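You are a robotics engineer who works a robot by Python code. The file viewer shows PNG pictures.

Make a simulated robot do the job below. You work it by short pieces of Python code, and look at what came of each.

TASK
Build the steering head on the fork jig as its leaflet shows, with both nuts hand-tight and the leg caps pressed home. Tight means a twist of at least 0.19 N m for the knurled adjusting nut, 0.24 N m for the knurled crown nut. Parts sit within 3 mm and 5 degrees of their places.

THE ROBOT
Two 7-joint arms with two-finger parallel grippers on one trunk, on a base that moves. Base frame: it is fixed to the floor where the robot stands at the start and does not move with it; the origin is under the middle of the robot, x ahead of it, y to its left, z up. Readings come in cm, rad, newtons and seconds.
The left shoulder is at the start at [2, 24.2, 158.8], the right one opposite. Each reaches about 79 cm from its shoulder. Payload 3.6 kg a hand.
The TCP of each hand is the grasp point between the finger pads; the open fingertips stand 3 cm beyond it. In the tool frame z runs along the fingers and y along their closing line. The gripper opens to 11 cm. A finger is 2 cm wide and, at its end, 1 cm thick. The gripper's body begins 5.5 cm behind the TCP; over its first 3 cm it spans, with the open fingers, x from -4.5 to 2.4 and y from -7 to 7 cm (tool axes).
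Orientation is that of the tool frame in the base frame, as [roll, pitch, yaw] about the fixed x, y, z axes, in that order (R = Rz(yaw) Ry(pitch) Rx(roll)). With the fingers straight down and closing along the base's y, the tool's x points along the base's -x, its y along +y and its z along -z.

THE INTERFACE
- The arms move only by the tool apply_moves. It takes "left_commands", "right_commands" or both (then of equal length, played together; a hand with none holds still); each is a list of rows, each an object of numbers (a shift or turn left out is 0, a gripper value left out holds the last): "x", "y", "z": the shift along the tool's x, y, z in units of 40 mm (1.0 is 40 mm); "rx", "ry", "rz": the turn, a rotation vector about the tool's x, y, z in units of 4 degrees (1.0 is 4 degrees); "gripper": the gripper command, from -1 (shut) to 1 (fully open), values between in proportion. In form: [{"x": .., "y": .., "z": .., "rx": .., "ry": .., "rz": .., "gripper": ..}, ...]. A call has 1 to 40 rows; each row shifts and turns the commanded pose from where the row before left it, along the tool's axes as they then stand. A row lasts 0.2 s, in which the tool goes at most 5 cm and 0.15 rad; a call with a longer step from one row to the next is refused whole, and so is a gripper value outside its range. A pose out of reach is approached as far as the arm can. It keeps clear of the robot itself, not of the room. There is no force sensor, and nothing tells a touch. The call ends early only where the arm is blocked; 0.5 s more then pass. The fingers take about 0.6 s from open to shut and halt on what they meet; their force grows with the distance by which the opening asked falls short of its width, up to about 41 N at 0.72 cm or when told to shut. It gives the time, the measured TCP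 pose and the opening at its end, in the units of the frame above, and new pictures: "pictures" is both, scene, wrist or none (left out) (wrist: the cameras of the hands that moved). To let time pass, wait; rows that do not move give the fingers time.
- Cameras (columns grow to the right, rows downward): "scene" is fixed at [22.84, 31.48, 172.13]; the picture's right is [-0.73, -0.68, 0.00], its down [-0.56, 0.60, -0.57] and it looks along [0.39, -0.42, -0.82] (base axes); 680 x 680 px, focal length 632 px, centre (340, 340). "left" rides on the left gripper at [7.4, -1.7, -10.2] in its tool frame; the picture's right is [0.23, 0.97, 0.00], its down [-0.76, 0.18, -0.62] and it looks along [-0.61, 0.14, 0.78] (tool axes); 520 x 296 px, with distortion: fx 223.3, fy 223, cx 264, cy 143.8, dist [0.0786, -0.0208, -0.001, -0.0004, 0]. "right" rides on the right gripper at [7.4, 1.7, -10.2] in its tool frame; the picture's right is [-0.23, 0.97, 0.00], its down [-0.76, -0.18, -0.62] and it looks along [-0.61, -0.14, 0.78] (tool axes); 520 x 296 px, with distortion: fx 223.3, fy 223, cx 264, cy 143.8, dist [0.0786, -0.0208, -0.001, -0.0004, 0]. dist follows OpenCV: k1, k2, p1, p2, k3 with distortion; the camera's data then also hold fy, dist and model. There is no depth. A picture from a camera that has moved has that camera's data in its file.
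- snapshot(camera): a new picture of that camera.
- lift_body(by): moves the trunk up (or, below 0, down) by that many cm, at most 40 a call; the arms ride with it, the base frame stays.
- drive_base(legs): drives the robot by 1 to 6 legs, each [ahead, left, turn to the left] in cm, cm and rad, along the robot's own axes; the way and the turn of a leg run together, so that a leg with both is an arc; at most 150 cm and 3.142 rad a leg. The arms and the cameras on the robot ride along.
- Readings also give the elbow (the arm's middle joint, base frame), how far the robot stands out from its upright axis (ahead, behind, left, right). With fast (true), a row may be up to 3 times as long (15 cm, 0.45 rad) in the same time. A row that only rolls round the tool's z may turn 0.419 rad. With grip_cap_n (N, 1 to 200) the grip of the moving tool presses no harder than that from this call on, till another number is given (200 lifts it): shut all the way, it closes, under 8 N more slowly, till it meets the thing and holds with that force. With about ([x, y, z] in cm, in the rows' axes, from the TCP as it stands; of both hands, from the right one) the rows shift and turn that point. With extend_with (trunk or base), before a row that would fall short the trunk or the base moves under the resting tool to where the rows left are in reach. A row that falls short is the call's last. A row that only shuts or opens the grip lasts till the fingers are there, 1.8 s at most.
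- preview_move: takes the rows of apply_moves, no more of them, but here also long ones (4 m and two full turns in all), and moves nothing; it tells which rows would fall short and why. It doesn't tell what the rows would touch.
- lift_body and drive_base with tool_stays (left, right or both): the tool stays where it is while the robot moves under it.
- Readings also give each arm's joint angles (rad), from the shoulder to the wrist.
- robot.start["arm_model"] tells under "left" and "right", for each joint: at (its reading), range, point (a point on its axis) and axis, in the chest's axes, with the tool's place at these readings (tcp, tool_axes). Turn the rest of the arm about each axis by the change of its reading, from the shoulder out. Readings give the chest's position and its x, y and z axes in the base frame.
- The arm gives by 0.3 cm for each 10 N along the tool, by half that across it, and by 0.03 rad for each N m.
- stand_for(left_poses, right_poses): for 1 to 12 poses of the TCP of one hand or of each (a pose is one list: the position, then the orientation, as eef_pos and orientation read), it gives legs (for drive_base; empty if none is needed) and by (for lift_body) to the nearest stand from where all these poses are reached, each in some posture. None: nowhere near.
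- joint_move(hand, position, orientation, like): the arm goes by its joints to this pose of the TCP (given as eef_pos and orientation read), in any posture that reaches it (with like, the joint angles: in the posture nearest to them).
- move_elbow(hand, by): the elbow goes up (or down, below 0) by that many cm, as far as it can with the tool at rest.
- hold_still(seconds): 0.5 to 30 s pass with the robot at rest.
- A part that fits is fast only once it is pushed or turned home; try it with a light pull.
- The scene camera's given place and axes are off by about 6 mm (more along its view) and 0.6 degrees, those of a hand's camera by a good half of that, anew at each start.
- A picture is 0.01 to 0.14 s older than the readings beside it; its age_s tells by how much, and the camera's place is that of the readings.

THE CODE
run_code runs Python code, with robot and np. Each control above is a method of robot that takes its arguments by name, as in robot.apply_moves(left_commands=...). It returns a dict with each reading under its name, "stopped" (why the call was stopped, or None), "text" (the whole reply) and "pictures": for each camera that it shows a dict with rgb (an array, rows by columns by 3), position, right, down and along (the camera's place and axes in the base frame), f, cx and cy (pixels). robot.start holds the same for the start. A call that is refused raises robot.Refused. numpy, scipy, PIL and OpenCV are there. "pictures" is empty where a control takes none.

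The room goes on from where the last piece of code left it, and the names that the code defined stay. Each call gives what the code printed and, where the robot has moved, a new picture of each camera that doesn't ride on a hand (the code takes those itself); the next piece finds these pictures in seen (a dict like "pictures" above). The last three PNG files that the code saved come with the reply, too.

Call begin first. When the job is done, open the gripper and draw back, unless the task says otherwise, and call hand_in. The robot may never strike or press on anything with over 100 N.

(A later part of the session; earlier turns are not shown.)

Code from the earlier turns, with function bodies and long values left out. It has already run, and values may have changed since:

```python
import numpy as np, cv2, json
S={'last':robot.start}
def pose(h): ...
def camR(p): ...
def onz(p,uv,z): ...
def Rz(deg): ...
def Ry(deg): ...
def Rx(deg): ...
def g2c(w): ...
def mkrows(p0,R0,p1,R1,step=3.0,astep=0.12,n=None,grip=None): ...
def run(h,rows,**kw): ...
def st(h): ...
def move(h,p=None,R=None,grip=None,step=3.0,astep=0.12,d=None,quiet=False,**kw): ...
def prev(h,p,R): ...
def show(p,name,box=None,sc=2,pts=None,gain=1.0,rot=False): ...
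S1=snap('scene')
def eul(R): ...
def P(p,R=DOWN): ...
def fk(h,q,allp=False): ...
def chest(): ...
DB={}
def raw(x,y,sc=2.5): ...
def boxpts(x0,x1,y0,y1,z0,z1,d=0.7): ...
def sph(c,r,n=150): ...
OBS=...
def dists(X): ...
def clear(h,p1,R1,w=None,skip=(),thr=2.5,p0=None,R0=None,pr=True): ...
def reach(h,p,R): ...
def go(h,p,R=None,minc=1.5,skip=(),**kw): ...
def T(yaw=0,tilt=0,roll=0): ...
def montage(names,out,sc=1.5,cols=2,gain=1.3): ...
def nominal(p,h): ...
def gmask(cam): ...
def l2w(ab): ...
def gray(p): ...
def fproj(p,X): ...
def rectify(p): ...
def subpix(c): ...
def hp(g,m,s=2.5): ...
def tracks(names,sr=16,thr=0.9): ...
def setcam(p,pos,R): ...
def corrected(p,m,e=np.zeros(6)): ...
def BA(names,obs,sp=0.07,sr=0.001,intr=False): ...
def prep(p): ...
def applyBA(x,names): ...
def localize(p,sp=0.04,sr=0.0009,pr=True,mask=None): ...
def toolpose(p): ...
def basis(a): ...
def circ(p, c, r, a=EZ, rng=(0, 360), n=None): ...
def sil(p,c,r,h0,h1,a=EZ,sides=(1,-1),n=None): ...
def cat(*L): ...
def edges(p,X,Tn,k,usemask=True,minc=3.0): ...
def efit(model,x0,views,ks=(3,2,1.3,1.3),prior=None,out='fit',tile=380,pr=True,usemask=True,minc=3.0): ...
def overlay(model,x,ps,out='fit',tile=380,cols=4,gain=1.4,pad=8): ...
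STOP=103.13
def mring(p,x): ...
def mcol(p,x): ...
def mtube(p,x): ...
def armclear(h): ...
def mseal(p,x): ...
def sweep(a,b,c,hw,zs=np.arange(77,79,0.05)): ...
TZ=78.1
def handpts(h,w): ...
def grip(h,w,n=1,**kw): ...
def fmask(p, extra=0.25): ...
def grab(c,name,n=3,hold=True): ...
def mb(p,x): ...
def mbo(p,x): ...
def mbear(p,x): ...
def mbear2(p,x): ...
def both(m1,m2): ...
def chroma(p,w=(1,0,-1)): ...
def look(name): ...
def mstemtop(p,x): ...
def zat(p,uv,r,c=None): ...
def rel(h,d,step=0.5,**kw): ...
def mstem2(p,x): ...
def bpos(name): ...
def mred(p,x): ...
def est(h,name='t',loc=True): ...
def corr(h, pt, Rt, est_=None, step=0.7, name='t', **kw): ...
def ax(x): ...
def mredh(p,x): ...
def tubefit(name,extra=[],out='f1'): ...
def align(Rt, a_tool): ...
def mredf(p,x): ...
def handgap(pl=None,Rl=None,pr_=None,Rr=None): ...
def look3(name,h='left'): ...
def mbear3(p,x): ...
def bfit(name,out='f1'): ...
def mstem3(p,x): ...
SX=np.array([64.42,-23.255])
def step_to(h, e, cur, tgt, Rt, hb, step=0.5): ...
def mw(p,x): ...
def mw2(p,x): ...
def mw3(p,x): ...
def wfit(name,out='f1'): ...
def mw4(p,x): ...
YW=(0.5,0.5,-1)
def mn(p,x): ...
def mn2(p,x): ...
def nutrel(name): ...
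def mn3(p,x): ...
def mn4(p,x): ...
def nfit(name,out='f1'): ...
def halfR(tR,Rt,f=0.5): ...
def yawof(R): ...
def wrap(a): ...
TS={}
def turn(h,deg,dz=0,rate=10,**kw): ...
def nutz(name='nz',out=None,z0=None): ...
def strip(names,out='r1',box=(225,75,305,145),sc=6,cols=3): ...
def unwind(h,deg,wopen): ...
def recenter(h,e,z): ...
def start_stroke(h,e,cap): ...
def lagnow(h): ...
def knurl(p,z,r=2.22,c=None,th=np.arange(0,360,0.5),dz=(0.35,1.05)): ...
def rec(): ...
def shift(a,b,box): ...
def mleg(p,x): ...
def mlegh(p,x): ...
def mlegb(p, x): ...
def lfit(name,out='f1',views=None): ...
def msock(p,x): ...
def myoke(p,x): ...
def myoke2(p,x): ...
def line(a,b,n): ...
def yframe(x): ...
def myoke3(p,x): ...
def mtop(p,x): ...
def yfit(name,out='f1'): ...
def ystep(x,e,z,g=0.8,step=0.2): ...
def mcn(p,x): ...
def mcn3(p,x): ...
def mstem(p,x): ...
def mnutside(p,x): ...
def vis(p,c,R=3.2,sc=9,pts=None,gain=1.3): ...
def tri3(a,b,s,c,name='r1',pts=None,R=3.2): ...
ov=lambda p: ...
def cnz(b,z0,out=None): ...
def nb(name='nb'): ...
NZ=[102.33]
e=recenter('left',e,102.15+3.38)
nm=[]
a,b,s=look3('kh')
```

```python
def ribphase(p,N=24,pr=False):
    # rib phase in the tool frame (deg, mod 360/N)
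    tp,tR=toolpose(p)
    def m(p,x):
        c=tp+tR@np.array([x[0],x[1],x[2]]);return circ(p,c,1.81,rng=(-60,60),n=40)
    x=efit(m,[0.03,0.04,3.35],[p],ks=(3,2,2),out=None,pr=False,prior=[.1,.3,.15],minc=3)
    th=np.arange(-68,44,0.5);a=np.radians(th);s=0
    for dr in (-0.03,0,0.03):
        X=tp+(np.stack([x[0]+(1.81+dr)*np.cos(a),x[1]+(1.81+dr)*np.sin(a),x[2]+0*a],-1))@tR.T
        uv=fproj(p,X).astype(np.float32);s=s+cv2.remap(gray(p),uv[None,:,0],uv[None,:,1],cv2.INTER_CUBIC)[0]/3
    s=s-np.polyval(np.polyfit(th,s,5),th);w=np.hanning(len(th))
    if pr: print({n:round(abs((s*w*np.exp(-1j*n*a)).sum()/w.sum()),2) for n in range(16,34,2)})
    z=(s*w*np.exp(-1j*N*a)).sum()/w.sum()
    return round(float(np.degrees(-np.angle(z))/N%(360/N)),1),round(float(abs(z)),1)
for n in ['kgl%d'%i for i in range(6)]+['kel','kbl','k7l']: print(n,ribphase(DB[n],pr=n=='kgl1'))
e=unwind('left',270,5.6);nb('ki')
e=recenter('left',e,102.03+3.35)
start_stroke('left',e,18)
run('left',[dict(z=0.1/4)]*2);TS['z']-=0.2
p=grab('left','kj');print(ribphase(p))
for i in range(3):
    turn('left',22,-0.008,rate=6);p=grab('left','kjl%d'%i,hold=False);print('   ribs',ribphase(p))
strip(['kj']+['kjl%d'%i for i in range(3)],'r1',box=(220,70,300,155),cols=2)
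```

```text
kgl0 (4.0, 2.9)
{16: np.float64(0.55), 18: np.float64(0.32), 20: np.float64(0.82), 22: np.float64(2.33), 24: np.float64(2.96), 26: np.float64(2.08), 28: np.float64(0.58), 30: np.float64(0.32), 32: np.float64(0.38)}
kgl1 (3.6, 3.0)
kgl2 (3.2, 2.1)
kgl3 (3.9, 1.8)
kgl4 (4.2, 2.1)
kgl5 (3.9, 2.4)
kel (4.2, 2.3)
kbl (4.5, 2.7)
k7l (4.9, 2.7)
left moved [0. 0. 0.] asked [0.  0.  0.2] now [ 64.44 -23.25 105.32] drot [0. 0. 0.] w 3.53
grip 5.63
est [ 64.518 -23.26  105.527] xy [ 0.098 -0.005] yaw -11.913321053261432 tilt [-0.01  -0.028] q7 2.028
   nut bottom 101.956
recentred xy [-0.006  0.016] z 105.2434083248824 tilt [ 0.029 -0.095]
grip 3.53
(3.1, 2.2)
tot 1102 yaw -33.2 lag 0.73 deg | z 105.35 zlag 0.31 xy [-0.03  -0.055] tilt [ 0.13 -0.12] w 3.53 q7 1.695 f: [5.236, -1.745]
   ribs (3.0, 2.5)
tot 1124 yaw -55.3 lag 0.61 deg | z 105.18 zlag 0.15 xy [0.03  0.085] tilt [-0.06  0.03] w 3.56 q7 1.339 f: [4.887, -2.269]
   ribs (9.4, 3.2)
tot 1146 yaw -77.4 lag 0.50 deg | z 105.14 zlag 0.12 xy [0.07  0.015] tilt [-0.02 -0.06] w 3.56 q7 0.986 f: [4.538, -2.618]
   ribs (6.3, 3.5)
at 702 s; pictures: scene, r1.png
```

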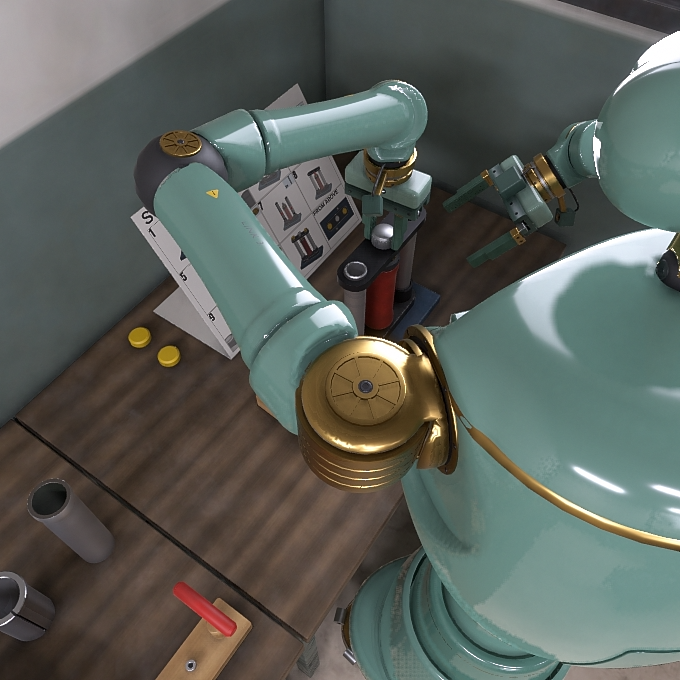

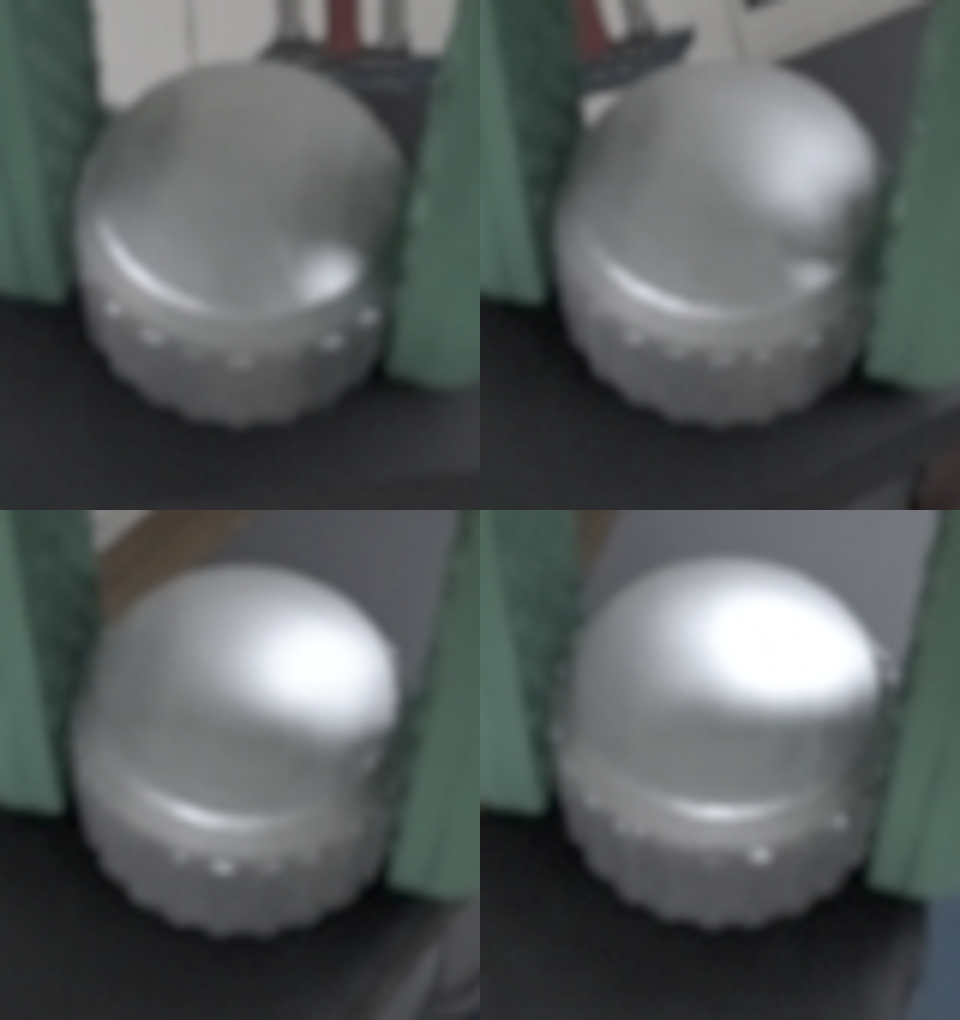

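```python
S1p=DB[S1] if isinstance(S1,str) else S1
grip('left',0,grip_cap_n=34)
p=grab('left','kk');ph=ribphase(p);print(ph, 'lag',lagnow('left'))
for i in range(6):
    turn('left',5,0,rate=2.5);p=grab('left','kkl%d'%i,hold=False);q=ribphase(p);s=grab('scene','kks',hold=False)
    print('   ribs',q,'nut advanced %.1f'%((q[0]-ph[0]+5+5)%15-5),'jig',shift(S1p,s,(425,283,447,305)),shift(S1p,s,(343,258,368,282)));ph=q
strip(['kkl%d'%i for i in range(6)],'r1',box=(220,70,300,155))
```

```text
grip 3.52
(6.3, 3.6) lag 0.49860255137383547
tot 1151 yaw -82.0 lag 0.92 deg | z 105.14 zlag 0.12 xy [0.08  0.005] tilt [ 0.1  -0.04] w 3.52 q7 0.909 f: [4.538, -2.618]
   ribs (6.2, 3.4) nut advanced 4.9 jig (array([-0.01, -0.15]), 0.91) None
tot 1156 yaw -87.0 lag 0.87 deg | z 105.14 zlag 0.12 xy [0.08  0.005] tilt [0.15 0.06] w 3.52 q7 0.831 f: [4.363, -2.793]
   ribs (6.2, 3.4) nut advanced 5.0 jig (array([ 0.02, -0.15]), 0.91) None
tot 1161 yaw -91.8 lag 1.12 deg | z 105.14 zlag 0.12 xy [0.08  0.005] tilt [ 0.03 -0.12] w 3.52 q7 0.754 f: [4.363, -2.793]
   ribs (6.2, 3.4) nut advanced 5.0 jig (array([ 0.02, -0.16]), 0.92) None
tot 1166 yaw -97.0 lag 0.90 deg | z 105.14 zlag 0.12 xy [ 0.09  -0.005] tilt [ 0.15 -0.02] w 3.52 q7 0.672 f: [4.189, -2.967]
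   ribs (5.6, 3.3) nut advanced 4.4 jig (array([ 0.02, -0.13]), 0.91) None
tot 1171 yaw -102.2 lag 0.63 deg | z 105.13 zlag 0.11 xy [0.1   0.055] tilt [0.1  0.04] w 3.57 q7 0.586 f: [4.189, -2.967]
   ribs (0.2, 3.3) nut advanced -0.4 jig (array([ 0.01, -0.14]), 0.92) None
tot 1176 yaw -107.1 lag 0.76 deg | z 105.13 zlag 0.11 xy [ 0.09  -0.035] tilt [0.05 0.28] w 3.52 q7 0.508 f: [4.014, -3.142]
   ribs (10.3, 3.4) nut advanced 0.1 jig (array([ 0.01, -0.15]), 0.91) None
at 710 s; pictures: scene, r1.png
```

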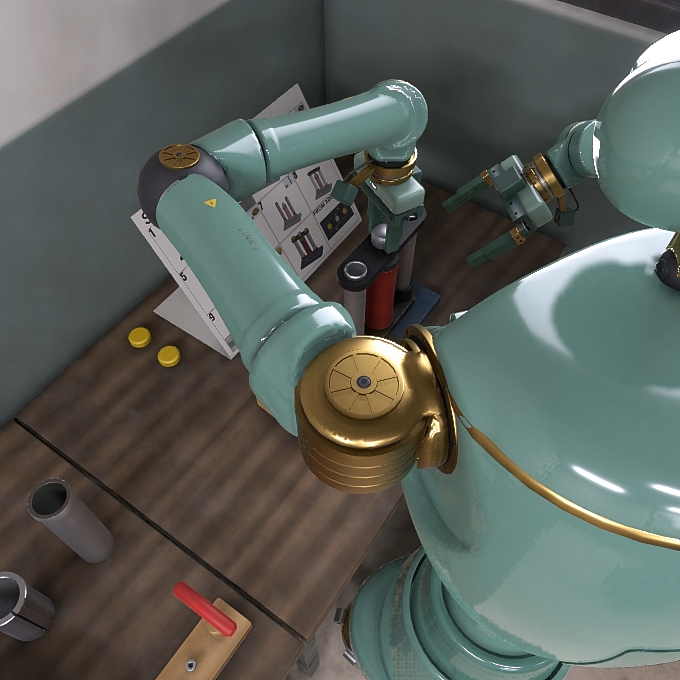

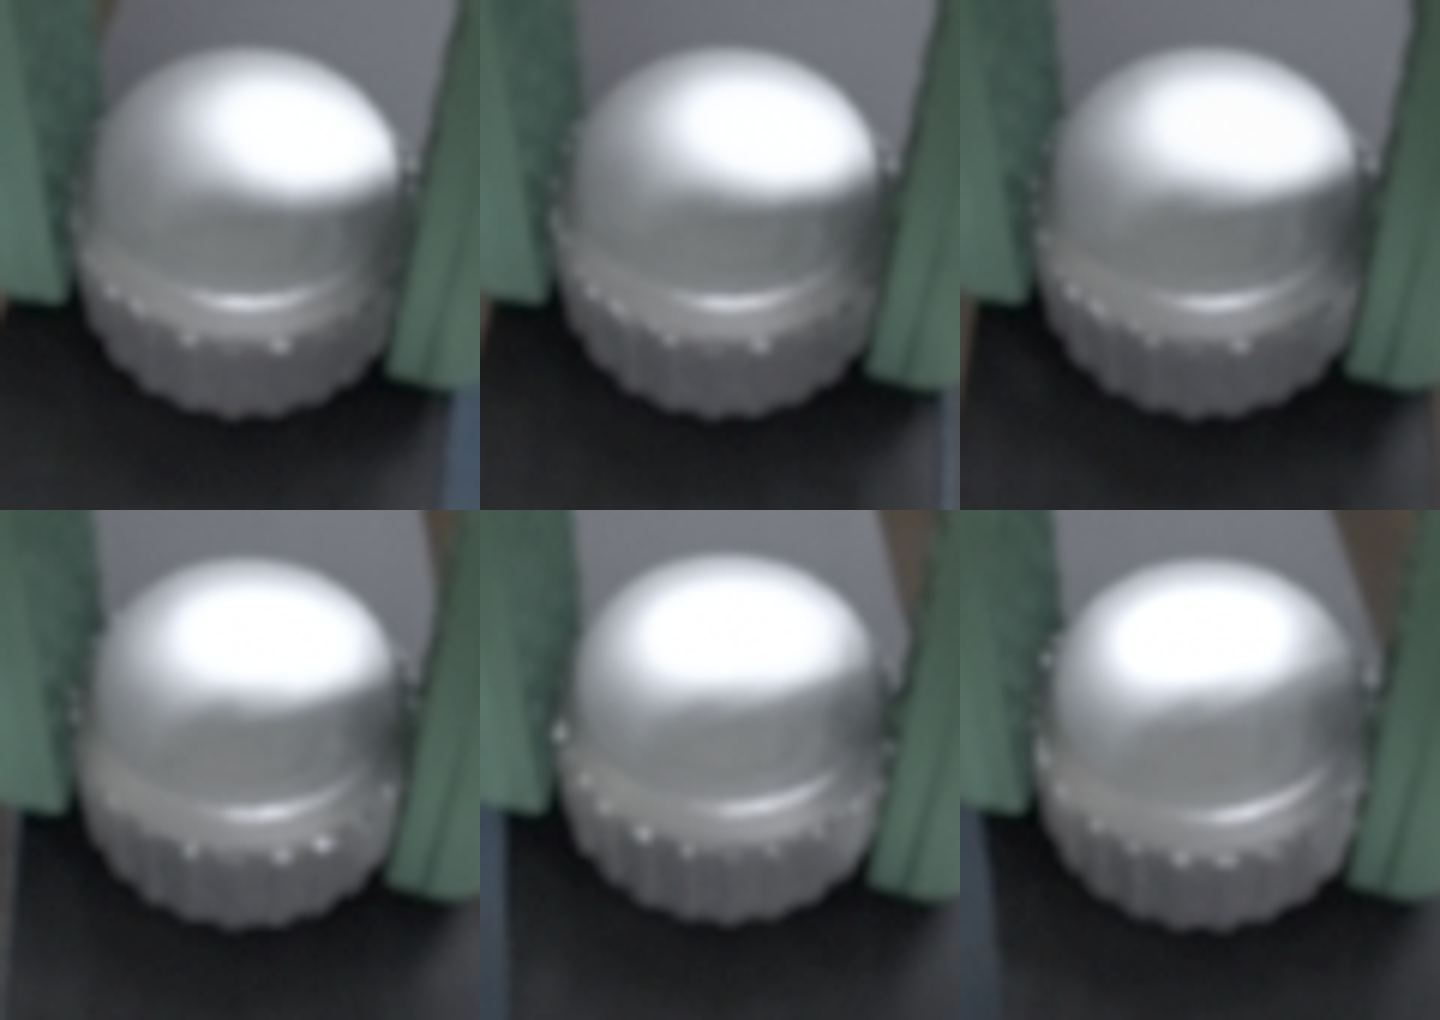

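```python
y0=yawof(pose('left')[1])
grip('left',6.0)
p=grab('left','kl');print('yaw change on release',wrap(yawof(pose('left')[1])-y0),'lag',lagnow('left'),ribphase(p))
rel('left',[0,0,6],1.5)
go('left',np.r_[SX+[-2,0],114],T(-25,0),step=2.0)
a,b,s=look3('km');print(cnz(b,102))
tri3(a,b,s,np.r_[SX,STOP],'r2',R=4)
show(b,'r1',None,2.5,None,1.3,True)
print(shift(S1p,s,(425,283,447,305)),shift(S1p,s,(398,200,422,222)))
```

```text
grip 6.05
yaw change on release -0.5164493310716693 lag 0.24591530457928457 (9.7, 3.1)
left moved [-0.02 -0.07  5.97] asked [0 0 6] now [ 64.47 -23.32 111.11] drot [0. 0. 0.] w 6.05
left at [ 62.3  -23.19 113.93] err [-0.12   0.065 -0.07 ] rot err [ 0.19 -0.22 -0.01] w 6.05
102.08697219549171
(array([ 0.  , -0.16]), 0.91) (array([-2.66,  1.31]), 0.22)
at 716 s; pictures: scene, r2.png, r1.png
```

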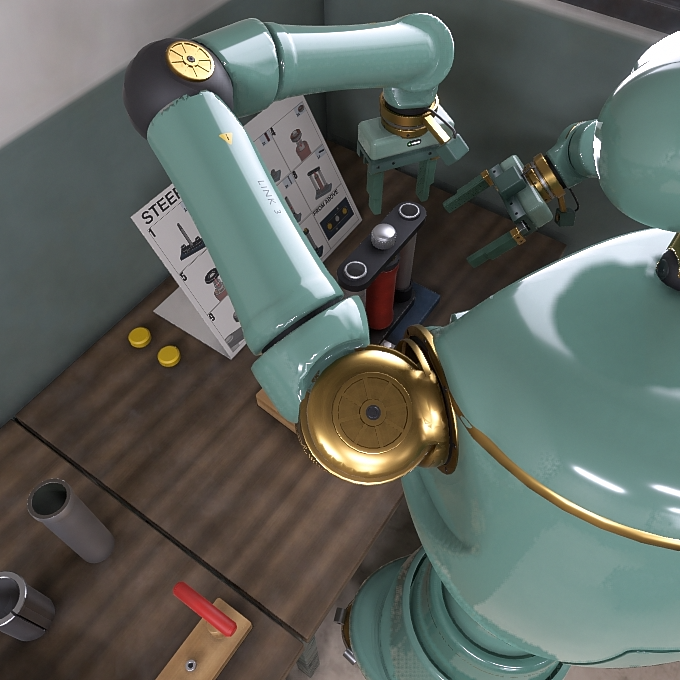

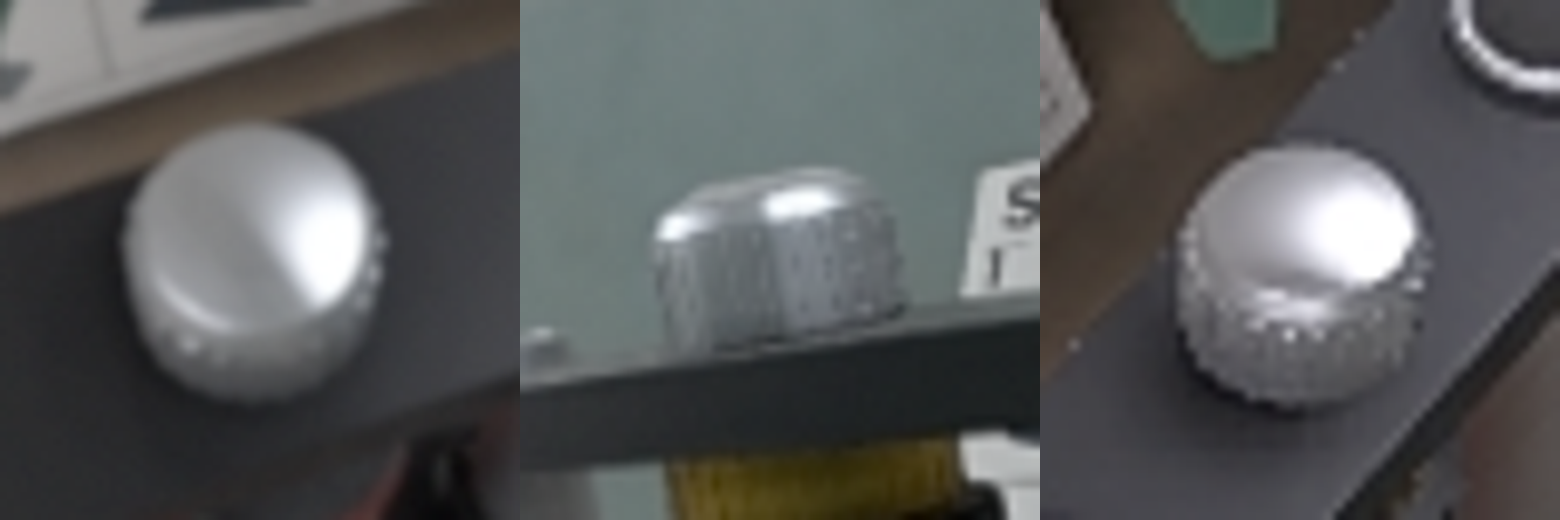

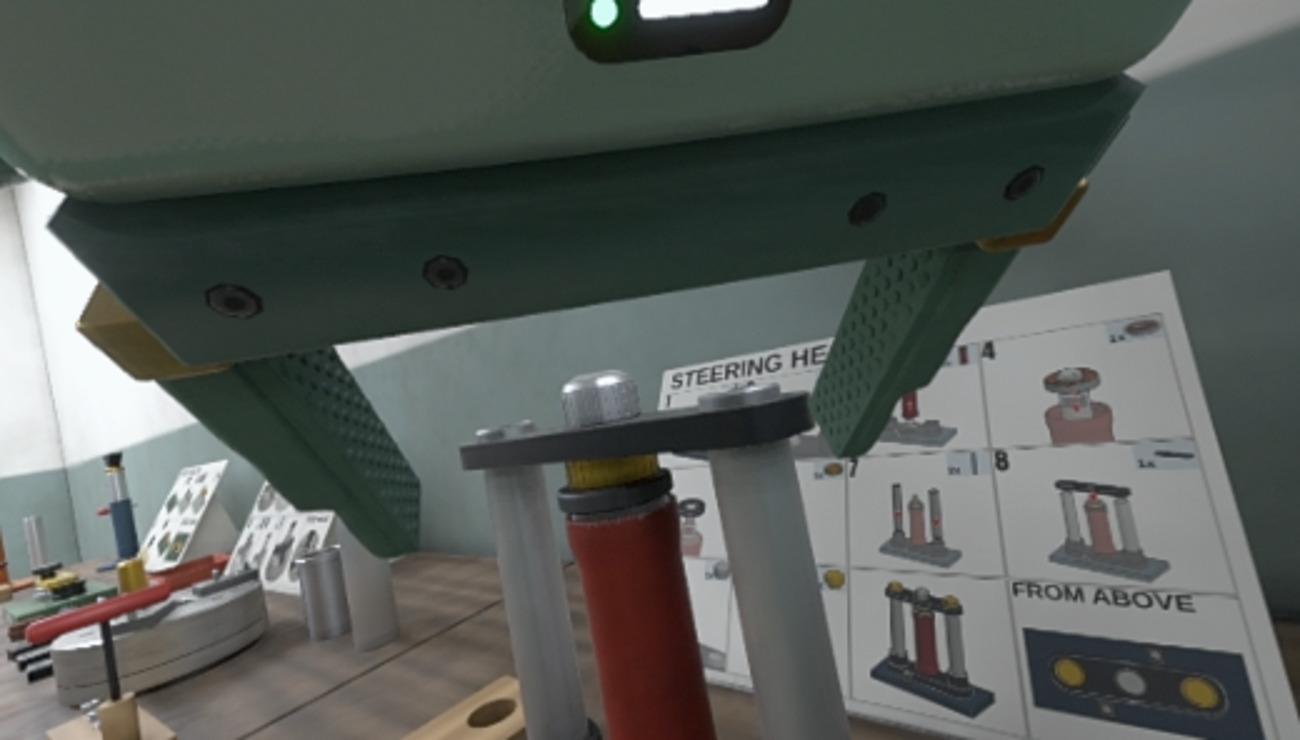

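```python
go('left',[70,6,114],T(-20,0),step=3);armclear('left')
p=grab('left','p0');localize(p)
print(reach('left',[80,9,100],T(-15,10)))
show(p,'r1',None,2.5,None,1.2,True)
```

```text
left at [ 69.98   5.96 114.1 ] err [-0.02 -0.04  0.1 ] rot err [-0.17  0.12  0.08] w 6.05
arm left {}
loc 8 rms 0.17 [-0.013 -0.004  0.011] [-0.019  0.017 -0.04 ]
True
at 719 s; pictures: scene, r1.png
```

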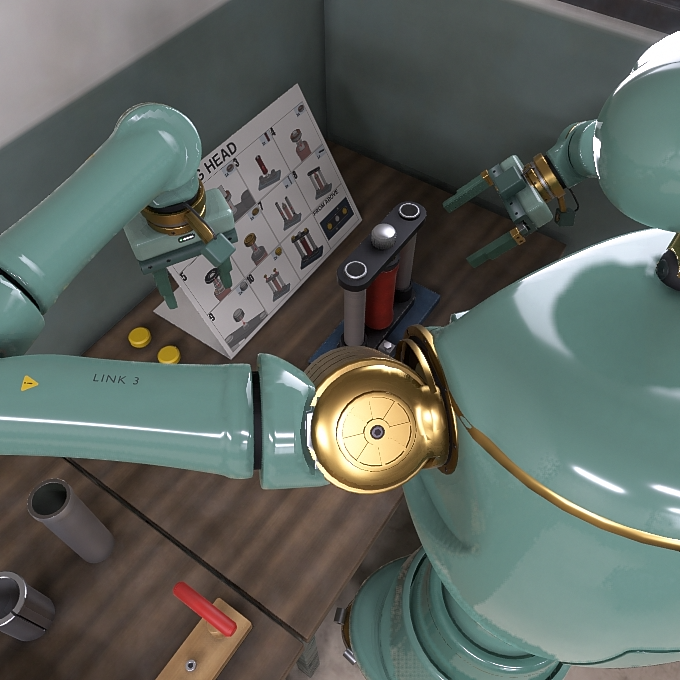

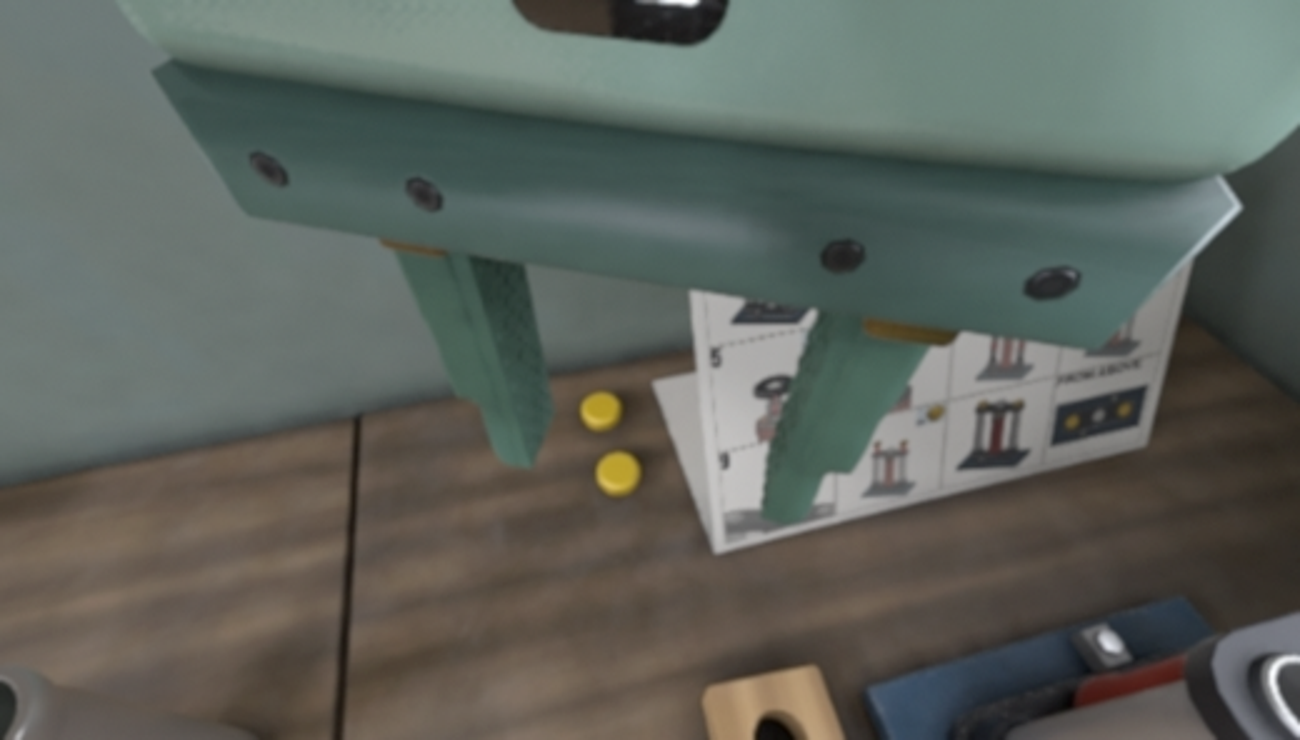

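```python
go('left',[77,10,98],T(-15,15),step=3);armclear('left')
p=grab('left','p1');localize(p)
print(S['last']['left_joint angles'])
ok=reach('left',[79,10,86],T(-15,45))
if ok:
    go('left',[79,10,86],T(-15,45),step=2);armclear('left')
    p=grab('left','p2');localize(p)
montage(['p1','p2'],'r1',sc=2.5,cols=1)
```

```text
left at [76.93 10.24 97.83] err [-0.07  0.24 -0.17] rot err [ 0.28 -0.15  0.15] w 6.05
arm left {}
loc 18 rms 0.17 [-0.031 -0.055  0.05 ] [-0.058 -0.013 -0.062]
[1.953, 1.48, -2.255, 2.082, 1.51, -1.265, 1.365]
left at [79.03  9.68 86.11] err [ 0.03 -0.32  0.11] rot err [-0.1   0.05 -0.09] w 6.05
arm left {}
loc 6 rms 0.17 [-0.006 -0.012  0.007] [-0.011  0.008  0.002]
at 724 s; pictures: scene, r1.png
```

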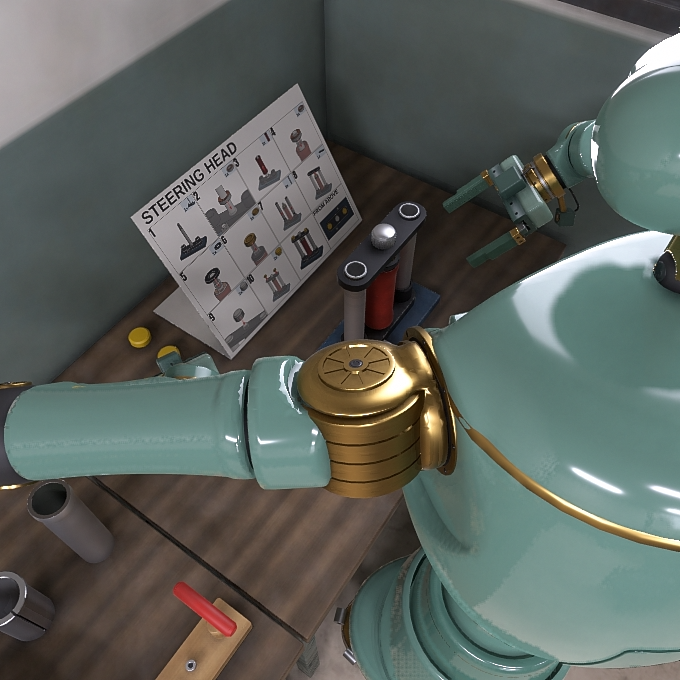

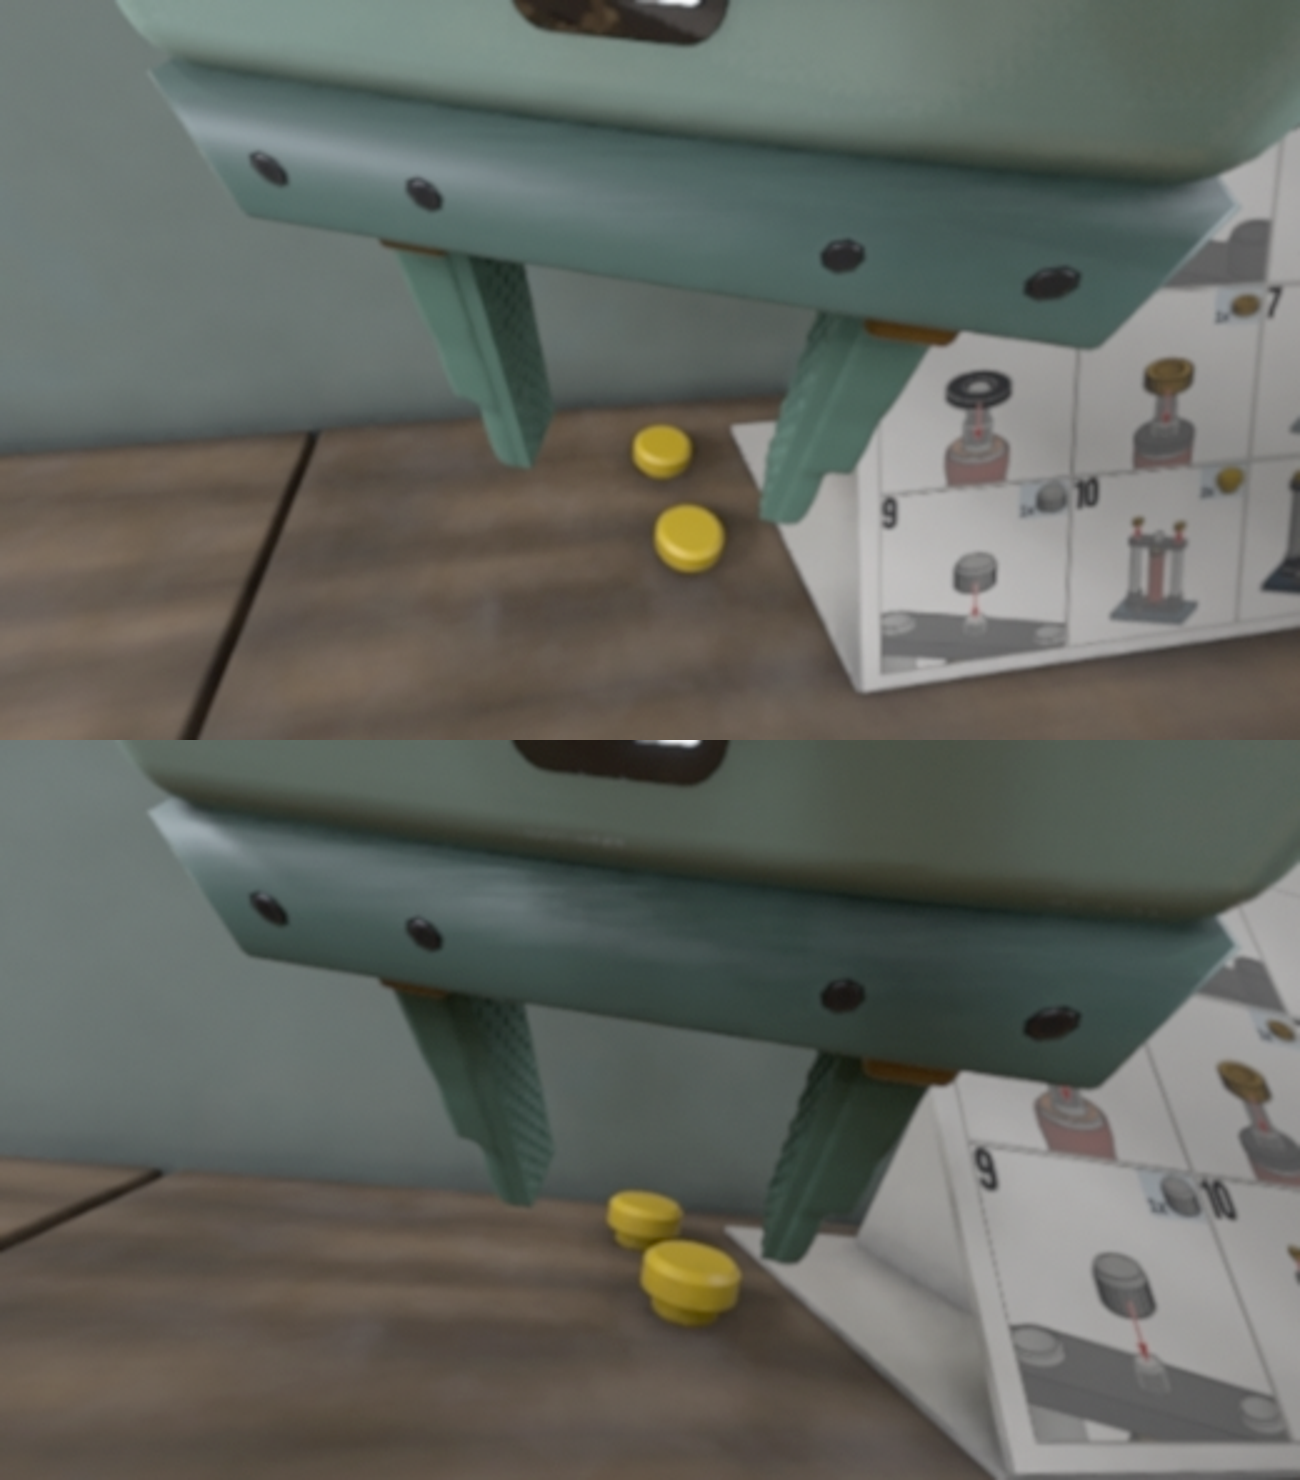

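```python
def mcap(p,c,rh,z0,z1,rp,plug=True,cb=0.2):
    # c: centre of the plug's underside
    L=[circ(p,c+[0,0,z1-0.03],rh-cb*0.5,rng=(115,245)),sil(p,c,rh,z0+.1,z1-.3,n=5)]
    d=np.array(p['position'])-c;el=np.degrees(np.arctan2(d[2],np.hypot(*d[:2])))
    if el<35 and plug: L+=[circ(p,c+[0,0,0.03],rp-0.03,rng=(-60,60)),circ(p,c+[0,0,z0],rh,rng=(55,85),n=4),circ(p,c+[0,0,z0],rh,rng=(-85,-55),n=4),sil(p,c,rp,0.1,0.35,n=3)]
    elif el>50: L+=[circ(p,c+[0,0,z0],rh,rng=(-80,80))]
    else: L+=[circ(p,c+[0,0,z0],rh,rng=(45,85),n=6),circ(p,c+[0,0,z0],rh,rng=(-85,-45),n=6)]
    return cat(*L)
V=[chroma(n,YW) for n in ['p0','p1','p2','S1']]
X2=efit(lambda p,x:mcap(p,np.r_[x[:2],78.05],*x[2:]),[86.9,6.5,1.9,1.0,2.1,1.3],V,out='r1',ks=(5,3,2,1.3),prior=[2,2,.3,.5,.5,.3],minc=6)
X1=efit(lambda p,x:mcap(p,np.r_[x[:2],78.05],*X2[2:]),[94.2,7.4],V,out='r2',ks=(5,3,2,1.3),minc=6)
for n,pts in [('p1',[(0,456),(310,431),(560,410),(770,397)]),('p2',[(5,1158-740),(160,1170-740),(480,1191-740),(720,1208-740)])]:
    for q in pts:
        X=onz(DB[n],raw(*q),78.05);print(n,X,X[0]+0.143*X[1])
print('base corner',onz(DB['p1'],raw(730,425),78.1),onz(DB['p2'],raw(724,1226-740),78.1),'front',onz(DB['p1'],raw(860,691),78.1),'strut',onz(DB['p2'],raw(858,1243-740),78.2),onz(DB['p2'],raw(970,1315-740),78.2))
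show(DB['p2'],'r3',(215,55,285,130),12,None,1.2,True)
```

```text
Traceback (most recent call last):
  File "code132", line 11, in <module>
    X2=efit(lambda p,x:mcap(p,np.r_[x[:2],78.05],*x[2:]),[86.9,6.5,1.9,1.0,2.1,1.3],V,out='r1',ks=(5,3,2,1.3),prior=[2,2,.3,.5,.5,.3],minc=6)
  File "code23", line 75, in efit
    so=least_squares(f,x,loss='cauchy',f_scale=1.5);x=so.x
  File "code23", line 71, in f
    o=[((fproj(p,model(p,x)[0])-e[0])*e[1]).sum(1)[e[2]]/0.3 for p,e in zip(ps,E)]
         ~~~~~~~~~~~~~~~~~~~~~~^~~~~
ValueError: operands could not be broadcast together with shapes (40,2) (50,2)
at 724 s; pictures: none, as the robot has not moved
```

```python
def mcap(p,c,rh,z0,z1,rp,el=None,cb=0.2):
    L=[circ(p,c+[0,0,z1-0.03],rh-cb*0.5,rng=(115,245)),sil(p,c,rh,z0+.1,z1-.3,n=5)]
    el=p['el'] if el is None else el
    if el<35: L+=[circ(p,c+[0,0,0.03],rp-0.03,rng=(-60,60)),circ(p,c+[0,0,z0],rh,rng=(55,85),n=4),circ(p,c+[0,0,z0],rh,rng=(-85,-55),n=4),sil(p,c,rp,0.1,0.35,n=3)]
    elif el>50: L+=[circ(p,c+[0,0,z0],rh,rng=(-80,80))]
    else: L+=[circ(p,c+[0,0,z0],rh,rng=(45,85),n=6),circ(p,c+[0,0,z0],rh,rng=(-85,-45),n=6)]
    return cat(*L)
def yv(p,c):
    q=chroma(p,YW);d=np.array(q['position'])-c;q['el']=np.degrees(np.arctan2(d[2],np.hypot(*d[:2])));return q
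V=[yv(n,np.array([86.9,6.5,79])) for n in ['p0','p1','p2','S1']];print([v['el'] for v in V])
X2=efit(lambda p,x:mcap(p,np.r_[x[:2],78.05],*x[2:]),[86.9,6.5,1.9,1.0,2.1,1.3],V,out='r1',ks=(5,3,2,1.3),prior=[2,2,.3,.5,.5,.3],minc=6)
V=[yv(n,np.array([94.2,7.4,79])) for n in ['p0','p1','p2','S1']]
X1=efit(lambda p,x:mcap(p,np.r_[x[:2],78.05],*X2[2:]),[94.2,7.4],V,out='r2',ks=(5,3,2,1.3),minc=6)
for n,pts in [('p1',[(0,456),(310,431),(560,410),(770,397)]),('p2',[(5,1158-740),(160,1170-740),(480,1191-740),(720,1208-740)])]:
    for q in pts:
        X=onz(DB[n],raw(*q),78.05);print(n,X,X[0]+0.143*X[1])
print('base corner',onz(DB['p1'],raw(730,425),78.1),onz(DB['p2'],raw(724,1226-740),78.1),'front',onz(DB['p1'],raw(860,691),78.1),'strut',onz(DB['p2'],raw(858,1243-740),78.2),onz(DB['p2'],raw(970,1315-740),78.2))
show(DB['p2'],'r3',(215,55,285,130),12,None,1.2,True)
```

```text
[np.float64(61.61906257503211), np.float64(52.486184975424834), np.float64(23.11190813487507), np.float64(53.647233706656124)]
fit [87.033  6.147  1.853  1.037  2.244  1.17 ] sd [0.016 0.007 0.007 0.025 0.018 0.02 ] res [(50, 0.15), (50, 0.16), (59, 0.25), (50, 0.07)]
fit [94.112  7.197] sd [0.011 0.007] res [(50, 0.19), (40, 0.23), (57, 0.32), (50, 0.06)]
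p1 [94.703 48.081 78.05 ] 101.57827627433521
p1 [97.224 31.409 78.05 ] 101.71557393221634
p1 [99.939 14.479 78.05 ] 102.00982822597754
p1 [102.148  -2.456  78.05 ] 101.79690970479098
p2 [95.983 36.876 78.05 ] 101.25586730328241
p2 [96.805 31.157 78.05 ] 101.26073800100032
p2 [99.794 16.316 78.05 ] 102.12704197220962
p2 [103.207   0.509  78.05 ] 103.27943560746391
base corner [98.519  1.483 78.1  ] [98.992  1.336 78.1  ] front [79.466 -1.442 78.1  ] strut [99.017 -7.391 78.2  ] [90.134 -8.278 78.2  ]
at 724 s; pictures: r1.png, r2.png, r3.png
```

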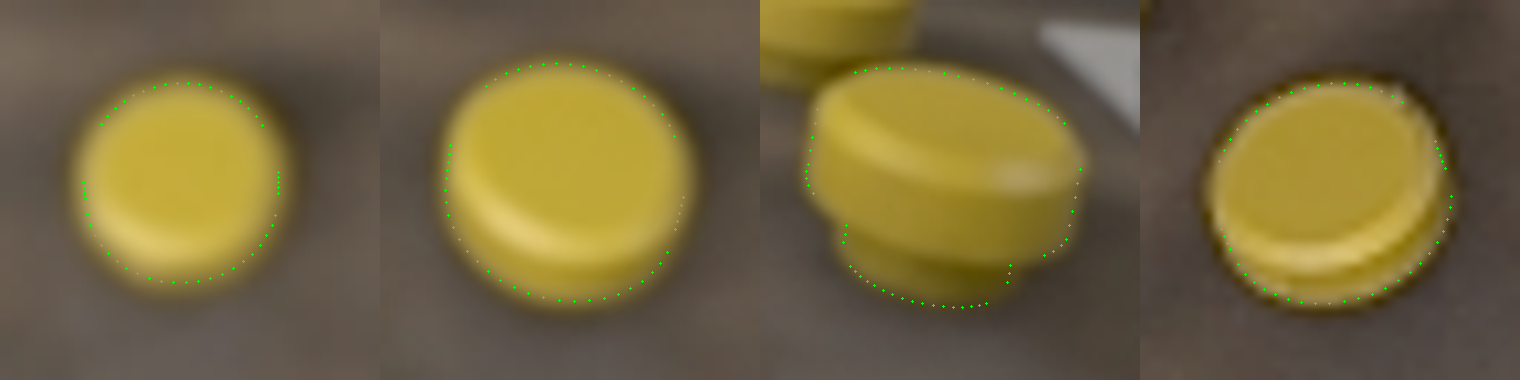

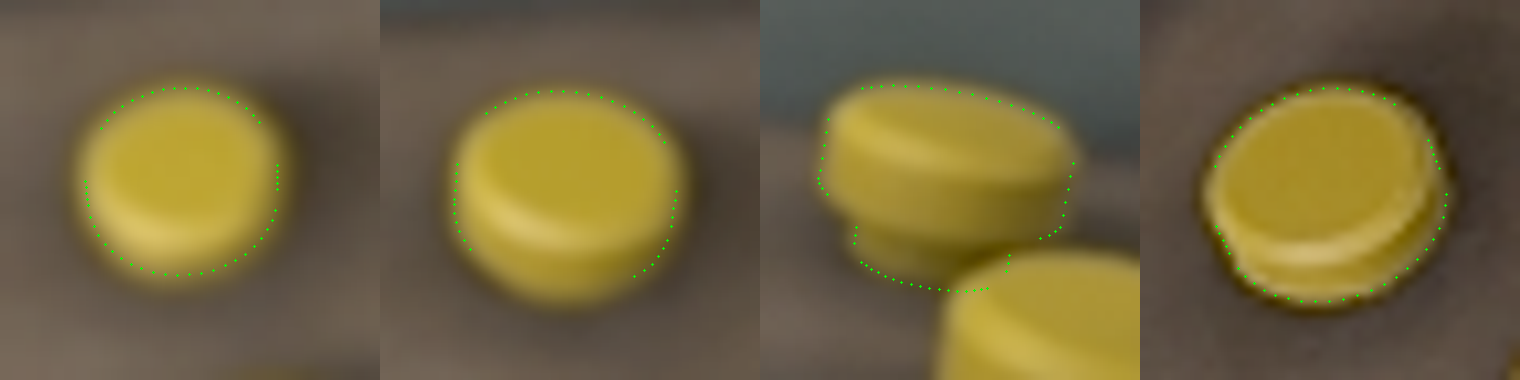

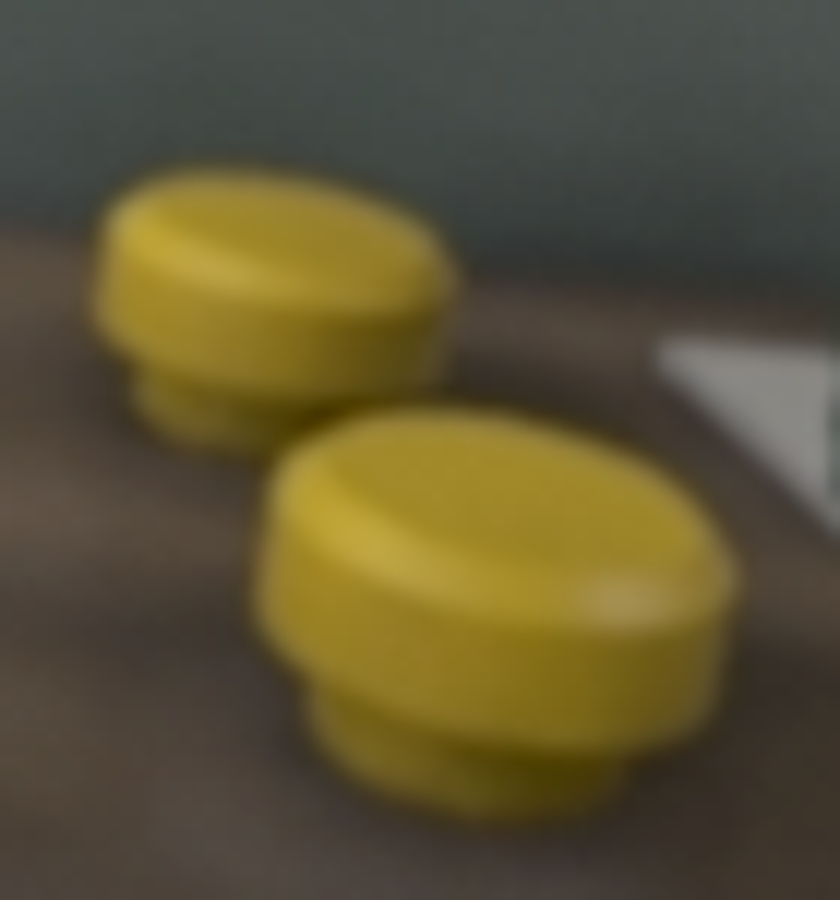

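```python
_d0=dists
def dists(X):
    o=_d0(X);o['wallB']-=0.9
    Y=(X-[79.6,-0.9,TZ])@Rz(8.2)
    n=np.array([-0.875,0,0.484]);t=np.array([0.484,0,0.875])
    a=Y@n;b=Y@t;o['leaf']=np.sqrt(np.maximum(a,0)**2+np.maximum(b-30.8,0)**2+np.maximum(Y[:,1],0)**2+np.maximum(-42.6-Y[:,1],0)**2).min()
    o['leafthin']=np.sqrt(np.maximum(abs(a+.15)-.15,0)**2+np.maximum(b-30.8,0)**2+np.maximum(Y[:,1],0)**2+np.maximum(-42.6-Y[:,1],0)**2).min()
    return o
C2=np.r_[X2[:2],79.65];C1=np.r_[X1[:2],79.65]
H=np.vstack(list(handpts('left',5.6).values()))
for nm,C in [('cap2',C2),('cap1',C1)]:
    print(nm)
    for tilt in (0,10,15,20,25,30):
        row=[]
        for yaw in (-90,-75,-60,-45,-30,-15,0):
            R=T(yaw,tilt);d=dists(H@R.T+C-R@[0,0,2.4]);row.append('%d:(%.1f %.1f %.1f)'%(yaw,d['leaf'],d['leafthin'],d['wallB']))
        print(tilt,' '.join(row))
```

```text
cap2
0 -90:(0.5 1.2 6.3) -75:(1.0 1.0 6.1) -60:(0.0 0.0 5.4) -45:(0.0 0.0 5.3) -30:(0.0 0.0 5.7) -15:(0.0 0.0 6.7) 0:(0.0 0.0 7.7)
10 -90:(1.9 3.1 6.1) -75:(2.5 2.5 6.3) -60:(1.4 1.4 6.0) -45:(0.1 0.1 6.2) -30:(0.0 0.0 6.9) -15:(0.0 0.0 8.1) 0:(0.0 0.0 9.6)
15 -90:(2.6 3.9 6.0) -75:(3.3 3.3 6.4) -60:(2.2 2.2 6.3) -45:(0.8 0.8 6.6) -30:(0.0 0.0 7.5) -15:(0.0 0.0 8.8) 0:(0.0 0.0 10.4)
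20 -90:(3.4 4.6 5.8) -75:(4.0 4.0 6.5) -60:(3.0 3.0 6.6) -45:(1.6 1.6 7.1) -30:(0.1 0.1 8.1) -15:(0.0 0.0 9.5) 0:(0.0 0.0 11.2)
25 -90:(4.2 5.4 5.7) -75:(4.3 4.8 6.6) -60:(3.4 3.7 6.8) -45:(2.4 2.4 7.6) -30:(0.9 0.9 8.7) -15:(0.0 0.0 10.2) 0:(0.0 0.0 11.9)
30 -90:(4.2 6.0 5.6) -75:(4.3 5.3 6.7) -60:(3.4 4.5 7.1) -45:(2.7 3.2 8.1) -30:(1.6 1.6 9.4) -15:(0.2 0.2 11.0) 0:(0.0 0.0 12.0)
cap1
0 -90:(0.0 0.4 -0.9) -75:(0.0 0.5 -1.1) -60:(0.0 0.6 -1.8) -45:(0.0 0.7 -1.9) -30:(0.0 0.5 -1.5) -15:(0.0 0.4 -0.5) 0:(0.0 0.3 0.4)
10 -90:(1.9 4.1 -1.1) -75:(2.1 2.8 -0.9) -60:(0.5 2.3 -1.3) -45:(0.0 2.5 -1.1) -30:(0.0 2.3 -0.3) -15:(0.0 1.7 0.8) 0:(0.0 0.7 2.4)
15 -90:(2.7 5.0 -1.3) -75:(2.8 3.6 -0.8) -60:(1.2 2.6 -1.0) -45:(0.0 2.7 -0.6) -30:(0.0 2.7 0.3) -15:(0.0 1.9 1.5) 0:(0.0 1.2 3.2)
20 -90:(3.4 5.8 -1.4) -75:(3.6 4.3 -0.7) -60:(1.9 3.2 -0.7) -45:(0.5 2.6 -0.1) -30:(0.0 2.7 0.9) -15:(0.0 2.0 2.3) 0:(0.0 1.7 3.9)
25 -90:(4.2 6.5 -1.5) -75:(4.3 4.9 -0.7) -60:(2.7 3.7 -0.4) -45:(1.2 2.7 0.4) -30:(0.0 2.6 1.5) -15:(0.0 2.0 3.0) 0:(0.0 1.5 4.7)
30 -90:(4.2 7.3 -1.6) -75:(4.3 5.6 -0.6) -60:(3.4 4.2 -0.1) -45:(1.8 3.2 0.8) -30:(0.5 2.5 2.1) -15:(0.0 2.0 3.7) 0:(0.0 1.2 4.7)
at 724 s; pictures: none, as the robot has not moved
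```

```python
for tilt in (30,35,40,45):
    row=[]
    for yaw in (-55,-50,-45,-40,-35,-30,-25,-20):
        R=T(yaw,tilt);d=dists(H@R.T+C1-R@[0,0,2.5]);row.append('%d:(%.1f %.1f %.1f)'%(yaw,d['leaf'],d['leafthin'],d['wallB']))
    print(tilt,' '.join(row),'table',round(d['table'],2))
def prev(h,wps):
    p0,R0=pose(h);rows=[]
    for p,R in wps:
        rows+=mkrows(p0,R0,np.array(p,float),R,4.5,0.14);p0,R0=np.array(p,float),R
    if len(rows)>40: 
        p0,R0=pose(h);rows=[]
        for p,R in wps:
            rows+=mkrows(p0,R0,np.array(p,float),R,12,0.35);p0,R0=np.array(p,float),R
    return robot.preview_move(**{h+'_commands':rows})['text']
for C,R in [(C2,T(-75,15)),(C2,T(-60,20)),(C1,T(-35,35)),(C1,T(-40,40))]:
    P=C-R@[0,0,2.45]
    print(P,prev('left',[([80,14,90],R),(P-R@[0,0,4],R),(P,R)]))
print(chest()[0],S['last']['left_joint angles'])
```

```text
30 -55:(2.9 3.8 0.2) -50:(2.3 3.5 0.5) -45:(1.8 3.2 0.9) -40:(1.4 2.8 1.3) -35:(0.9 2.5 1.7) -30:(0.5 2.4 2.2) -25:(0.1 2.4 2.7) -20:(0.0 2.3 3.2) table 0.62
35 -55:(3.2 4.3 0.6) -50:(3.0 3.9 0.9) -45:(2.5 3.6 1.3) -40:(2.0 3.2 1.8) -35:(1.5 2.8 2.3) -30:(1.0 2.5 2.8) -25:(0.6 2.2 3.4) -20:(0.2 2.2 3.7) table 0.57
40 -55:(3.3 4.8 0.9) -50:(3.0 4.3 1.4) -45:(2.8 3.9 1.8) -40:(2.5 3.6 2.3) -35:(2.0 3.2 2.9) -30:(1.5 2.8 3.2) -25:(1.0 2.3 3.4) -20:(0.6 2.0 3.7) table 0.52
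45 -55:(3.3 5.3 1.3) -50:(3.0 4.8 1.8) -45:(2.8 4.3 2.3) -40:(2.6 3.8 2.9) -35:(2.4 3.5 3.1) -30:(2.0 3.0 3.2) -25:(1.4 2.6 3.5) -20:(0.9 2.1 3.7) table 0.49
[86.869  6.76  82.017] every row is in reach
[86.614  6.873 81.952] every row is in reach
[92.961  8.003 81.657] every row is in reach
[92.906  8.209 81.527] every row is in reach
[ 24.02  -7.86 126.65] [1.293, 1.307, -2.161, 1.943, 0.12, -0.953, 2.292]
at 724 s; pictures: scene
```

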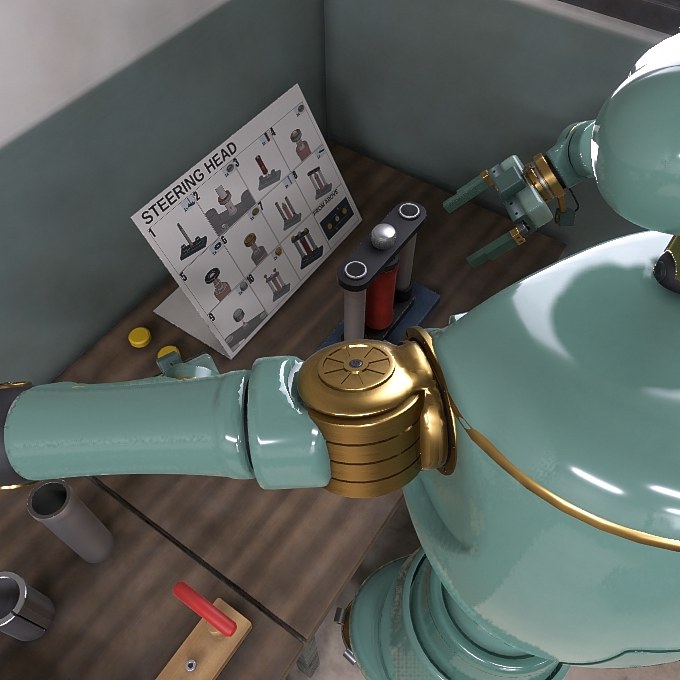

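```python
OBS['cap1']=('c',C1[0],C1[1],1.95,80.3);OBS['crown']=('c',SX[0],SX[1],1.9,104.1)
RG=T(-75,15)
grip('left',5.6)
go('left',[80,13,91],T(-45,25),step=2);armclear('left')
go('left',[85,11,89],RG,step=2);armclear('left')
P=C2-RG@[0,0,2.45]
go('left',P-RG@[0,0,3.2],RG,step=1.5,minc=1.0);armclear('left')
CAP=[1.87,1.03,2.25,1.2]
def fitcap(p,c0,zs=0.03,out='r1'):
    return efit(lambda p,x:mcap(p,np.array(x),*CAP),c0,[yv(p,np.array(c0)+[0,0,1])],out=out,ks=(5,3,2,1.3),prior=[2,2,zs],minc=6)
p=grab('left','p3');localize(p);e=toolpose(p)
x=fitcap(p,np.r_[C2[:2],78.05]);print('head centre in tool',e[1].T@(x+[0,0,1.6]-e[0]),e[0])
show(p,'r2',None,2.5,None,1.2,True)
```

```text
grip 5.61
left at [79.99 13.2  90.92] err [-0.01  0.2  -0.08] rot err [-0.16  0.1   0.19] w 5.61
arm left {}
left at [85.17 10.91 88.95] err [ 0.17 -0.09 -0.05] rot err [ 0.2   0.08 -0.27] w 5.61
arm left {}
left at [86.65  7.51 85.21] err [-0.005 -0.05   0.103] rot err [ 0.12 -0.06 -0.18] w 5.61
arm left {'leaf': 7.6, 'leafthin': 7.6}
loc: too few 0
fit [87.167  6.138 77.915] sd [0.011 0.023 0.031] res [(50, 0.11)]
head centre in tool [0.005 0.171 5.885] [86.611  7.547 85.204]
at 729 s; pictures: scene, r1.png, r2.png
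```

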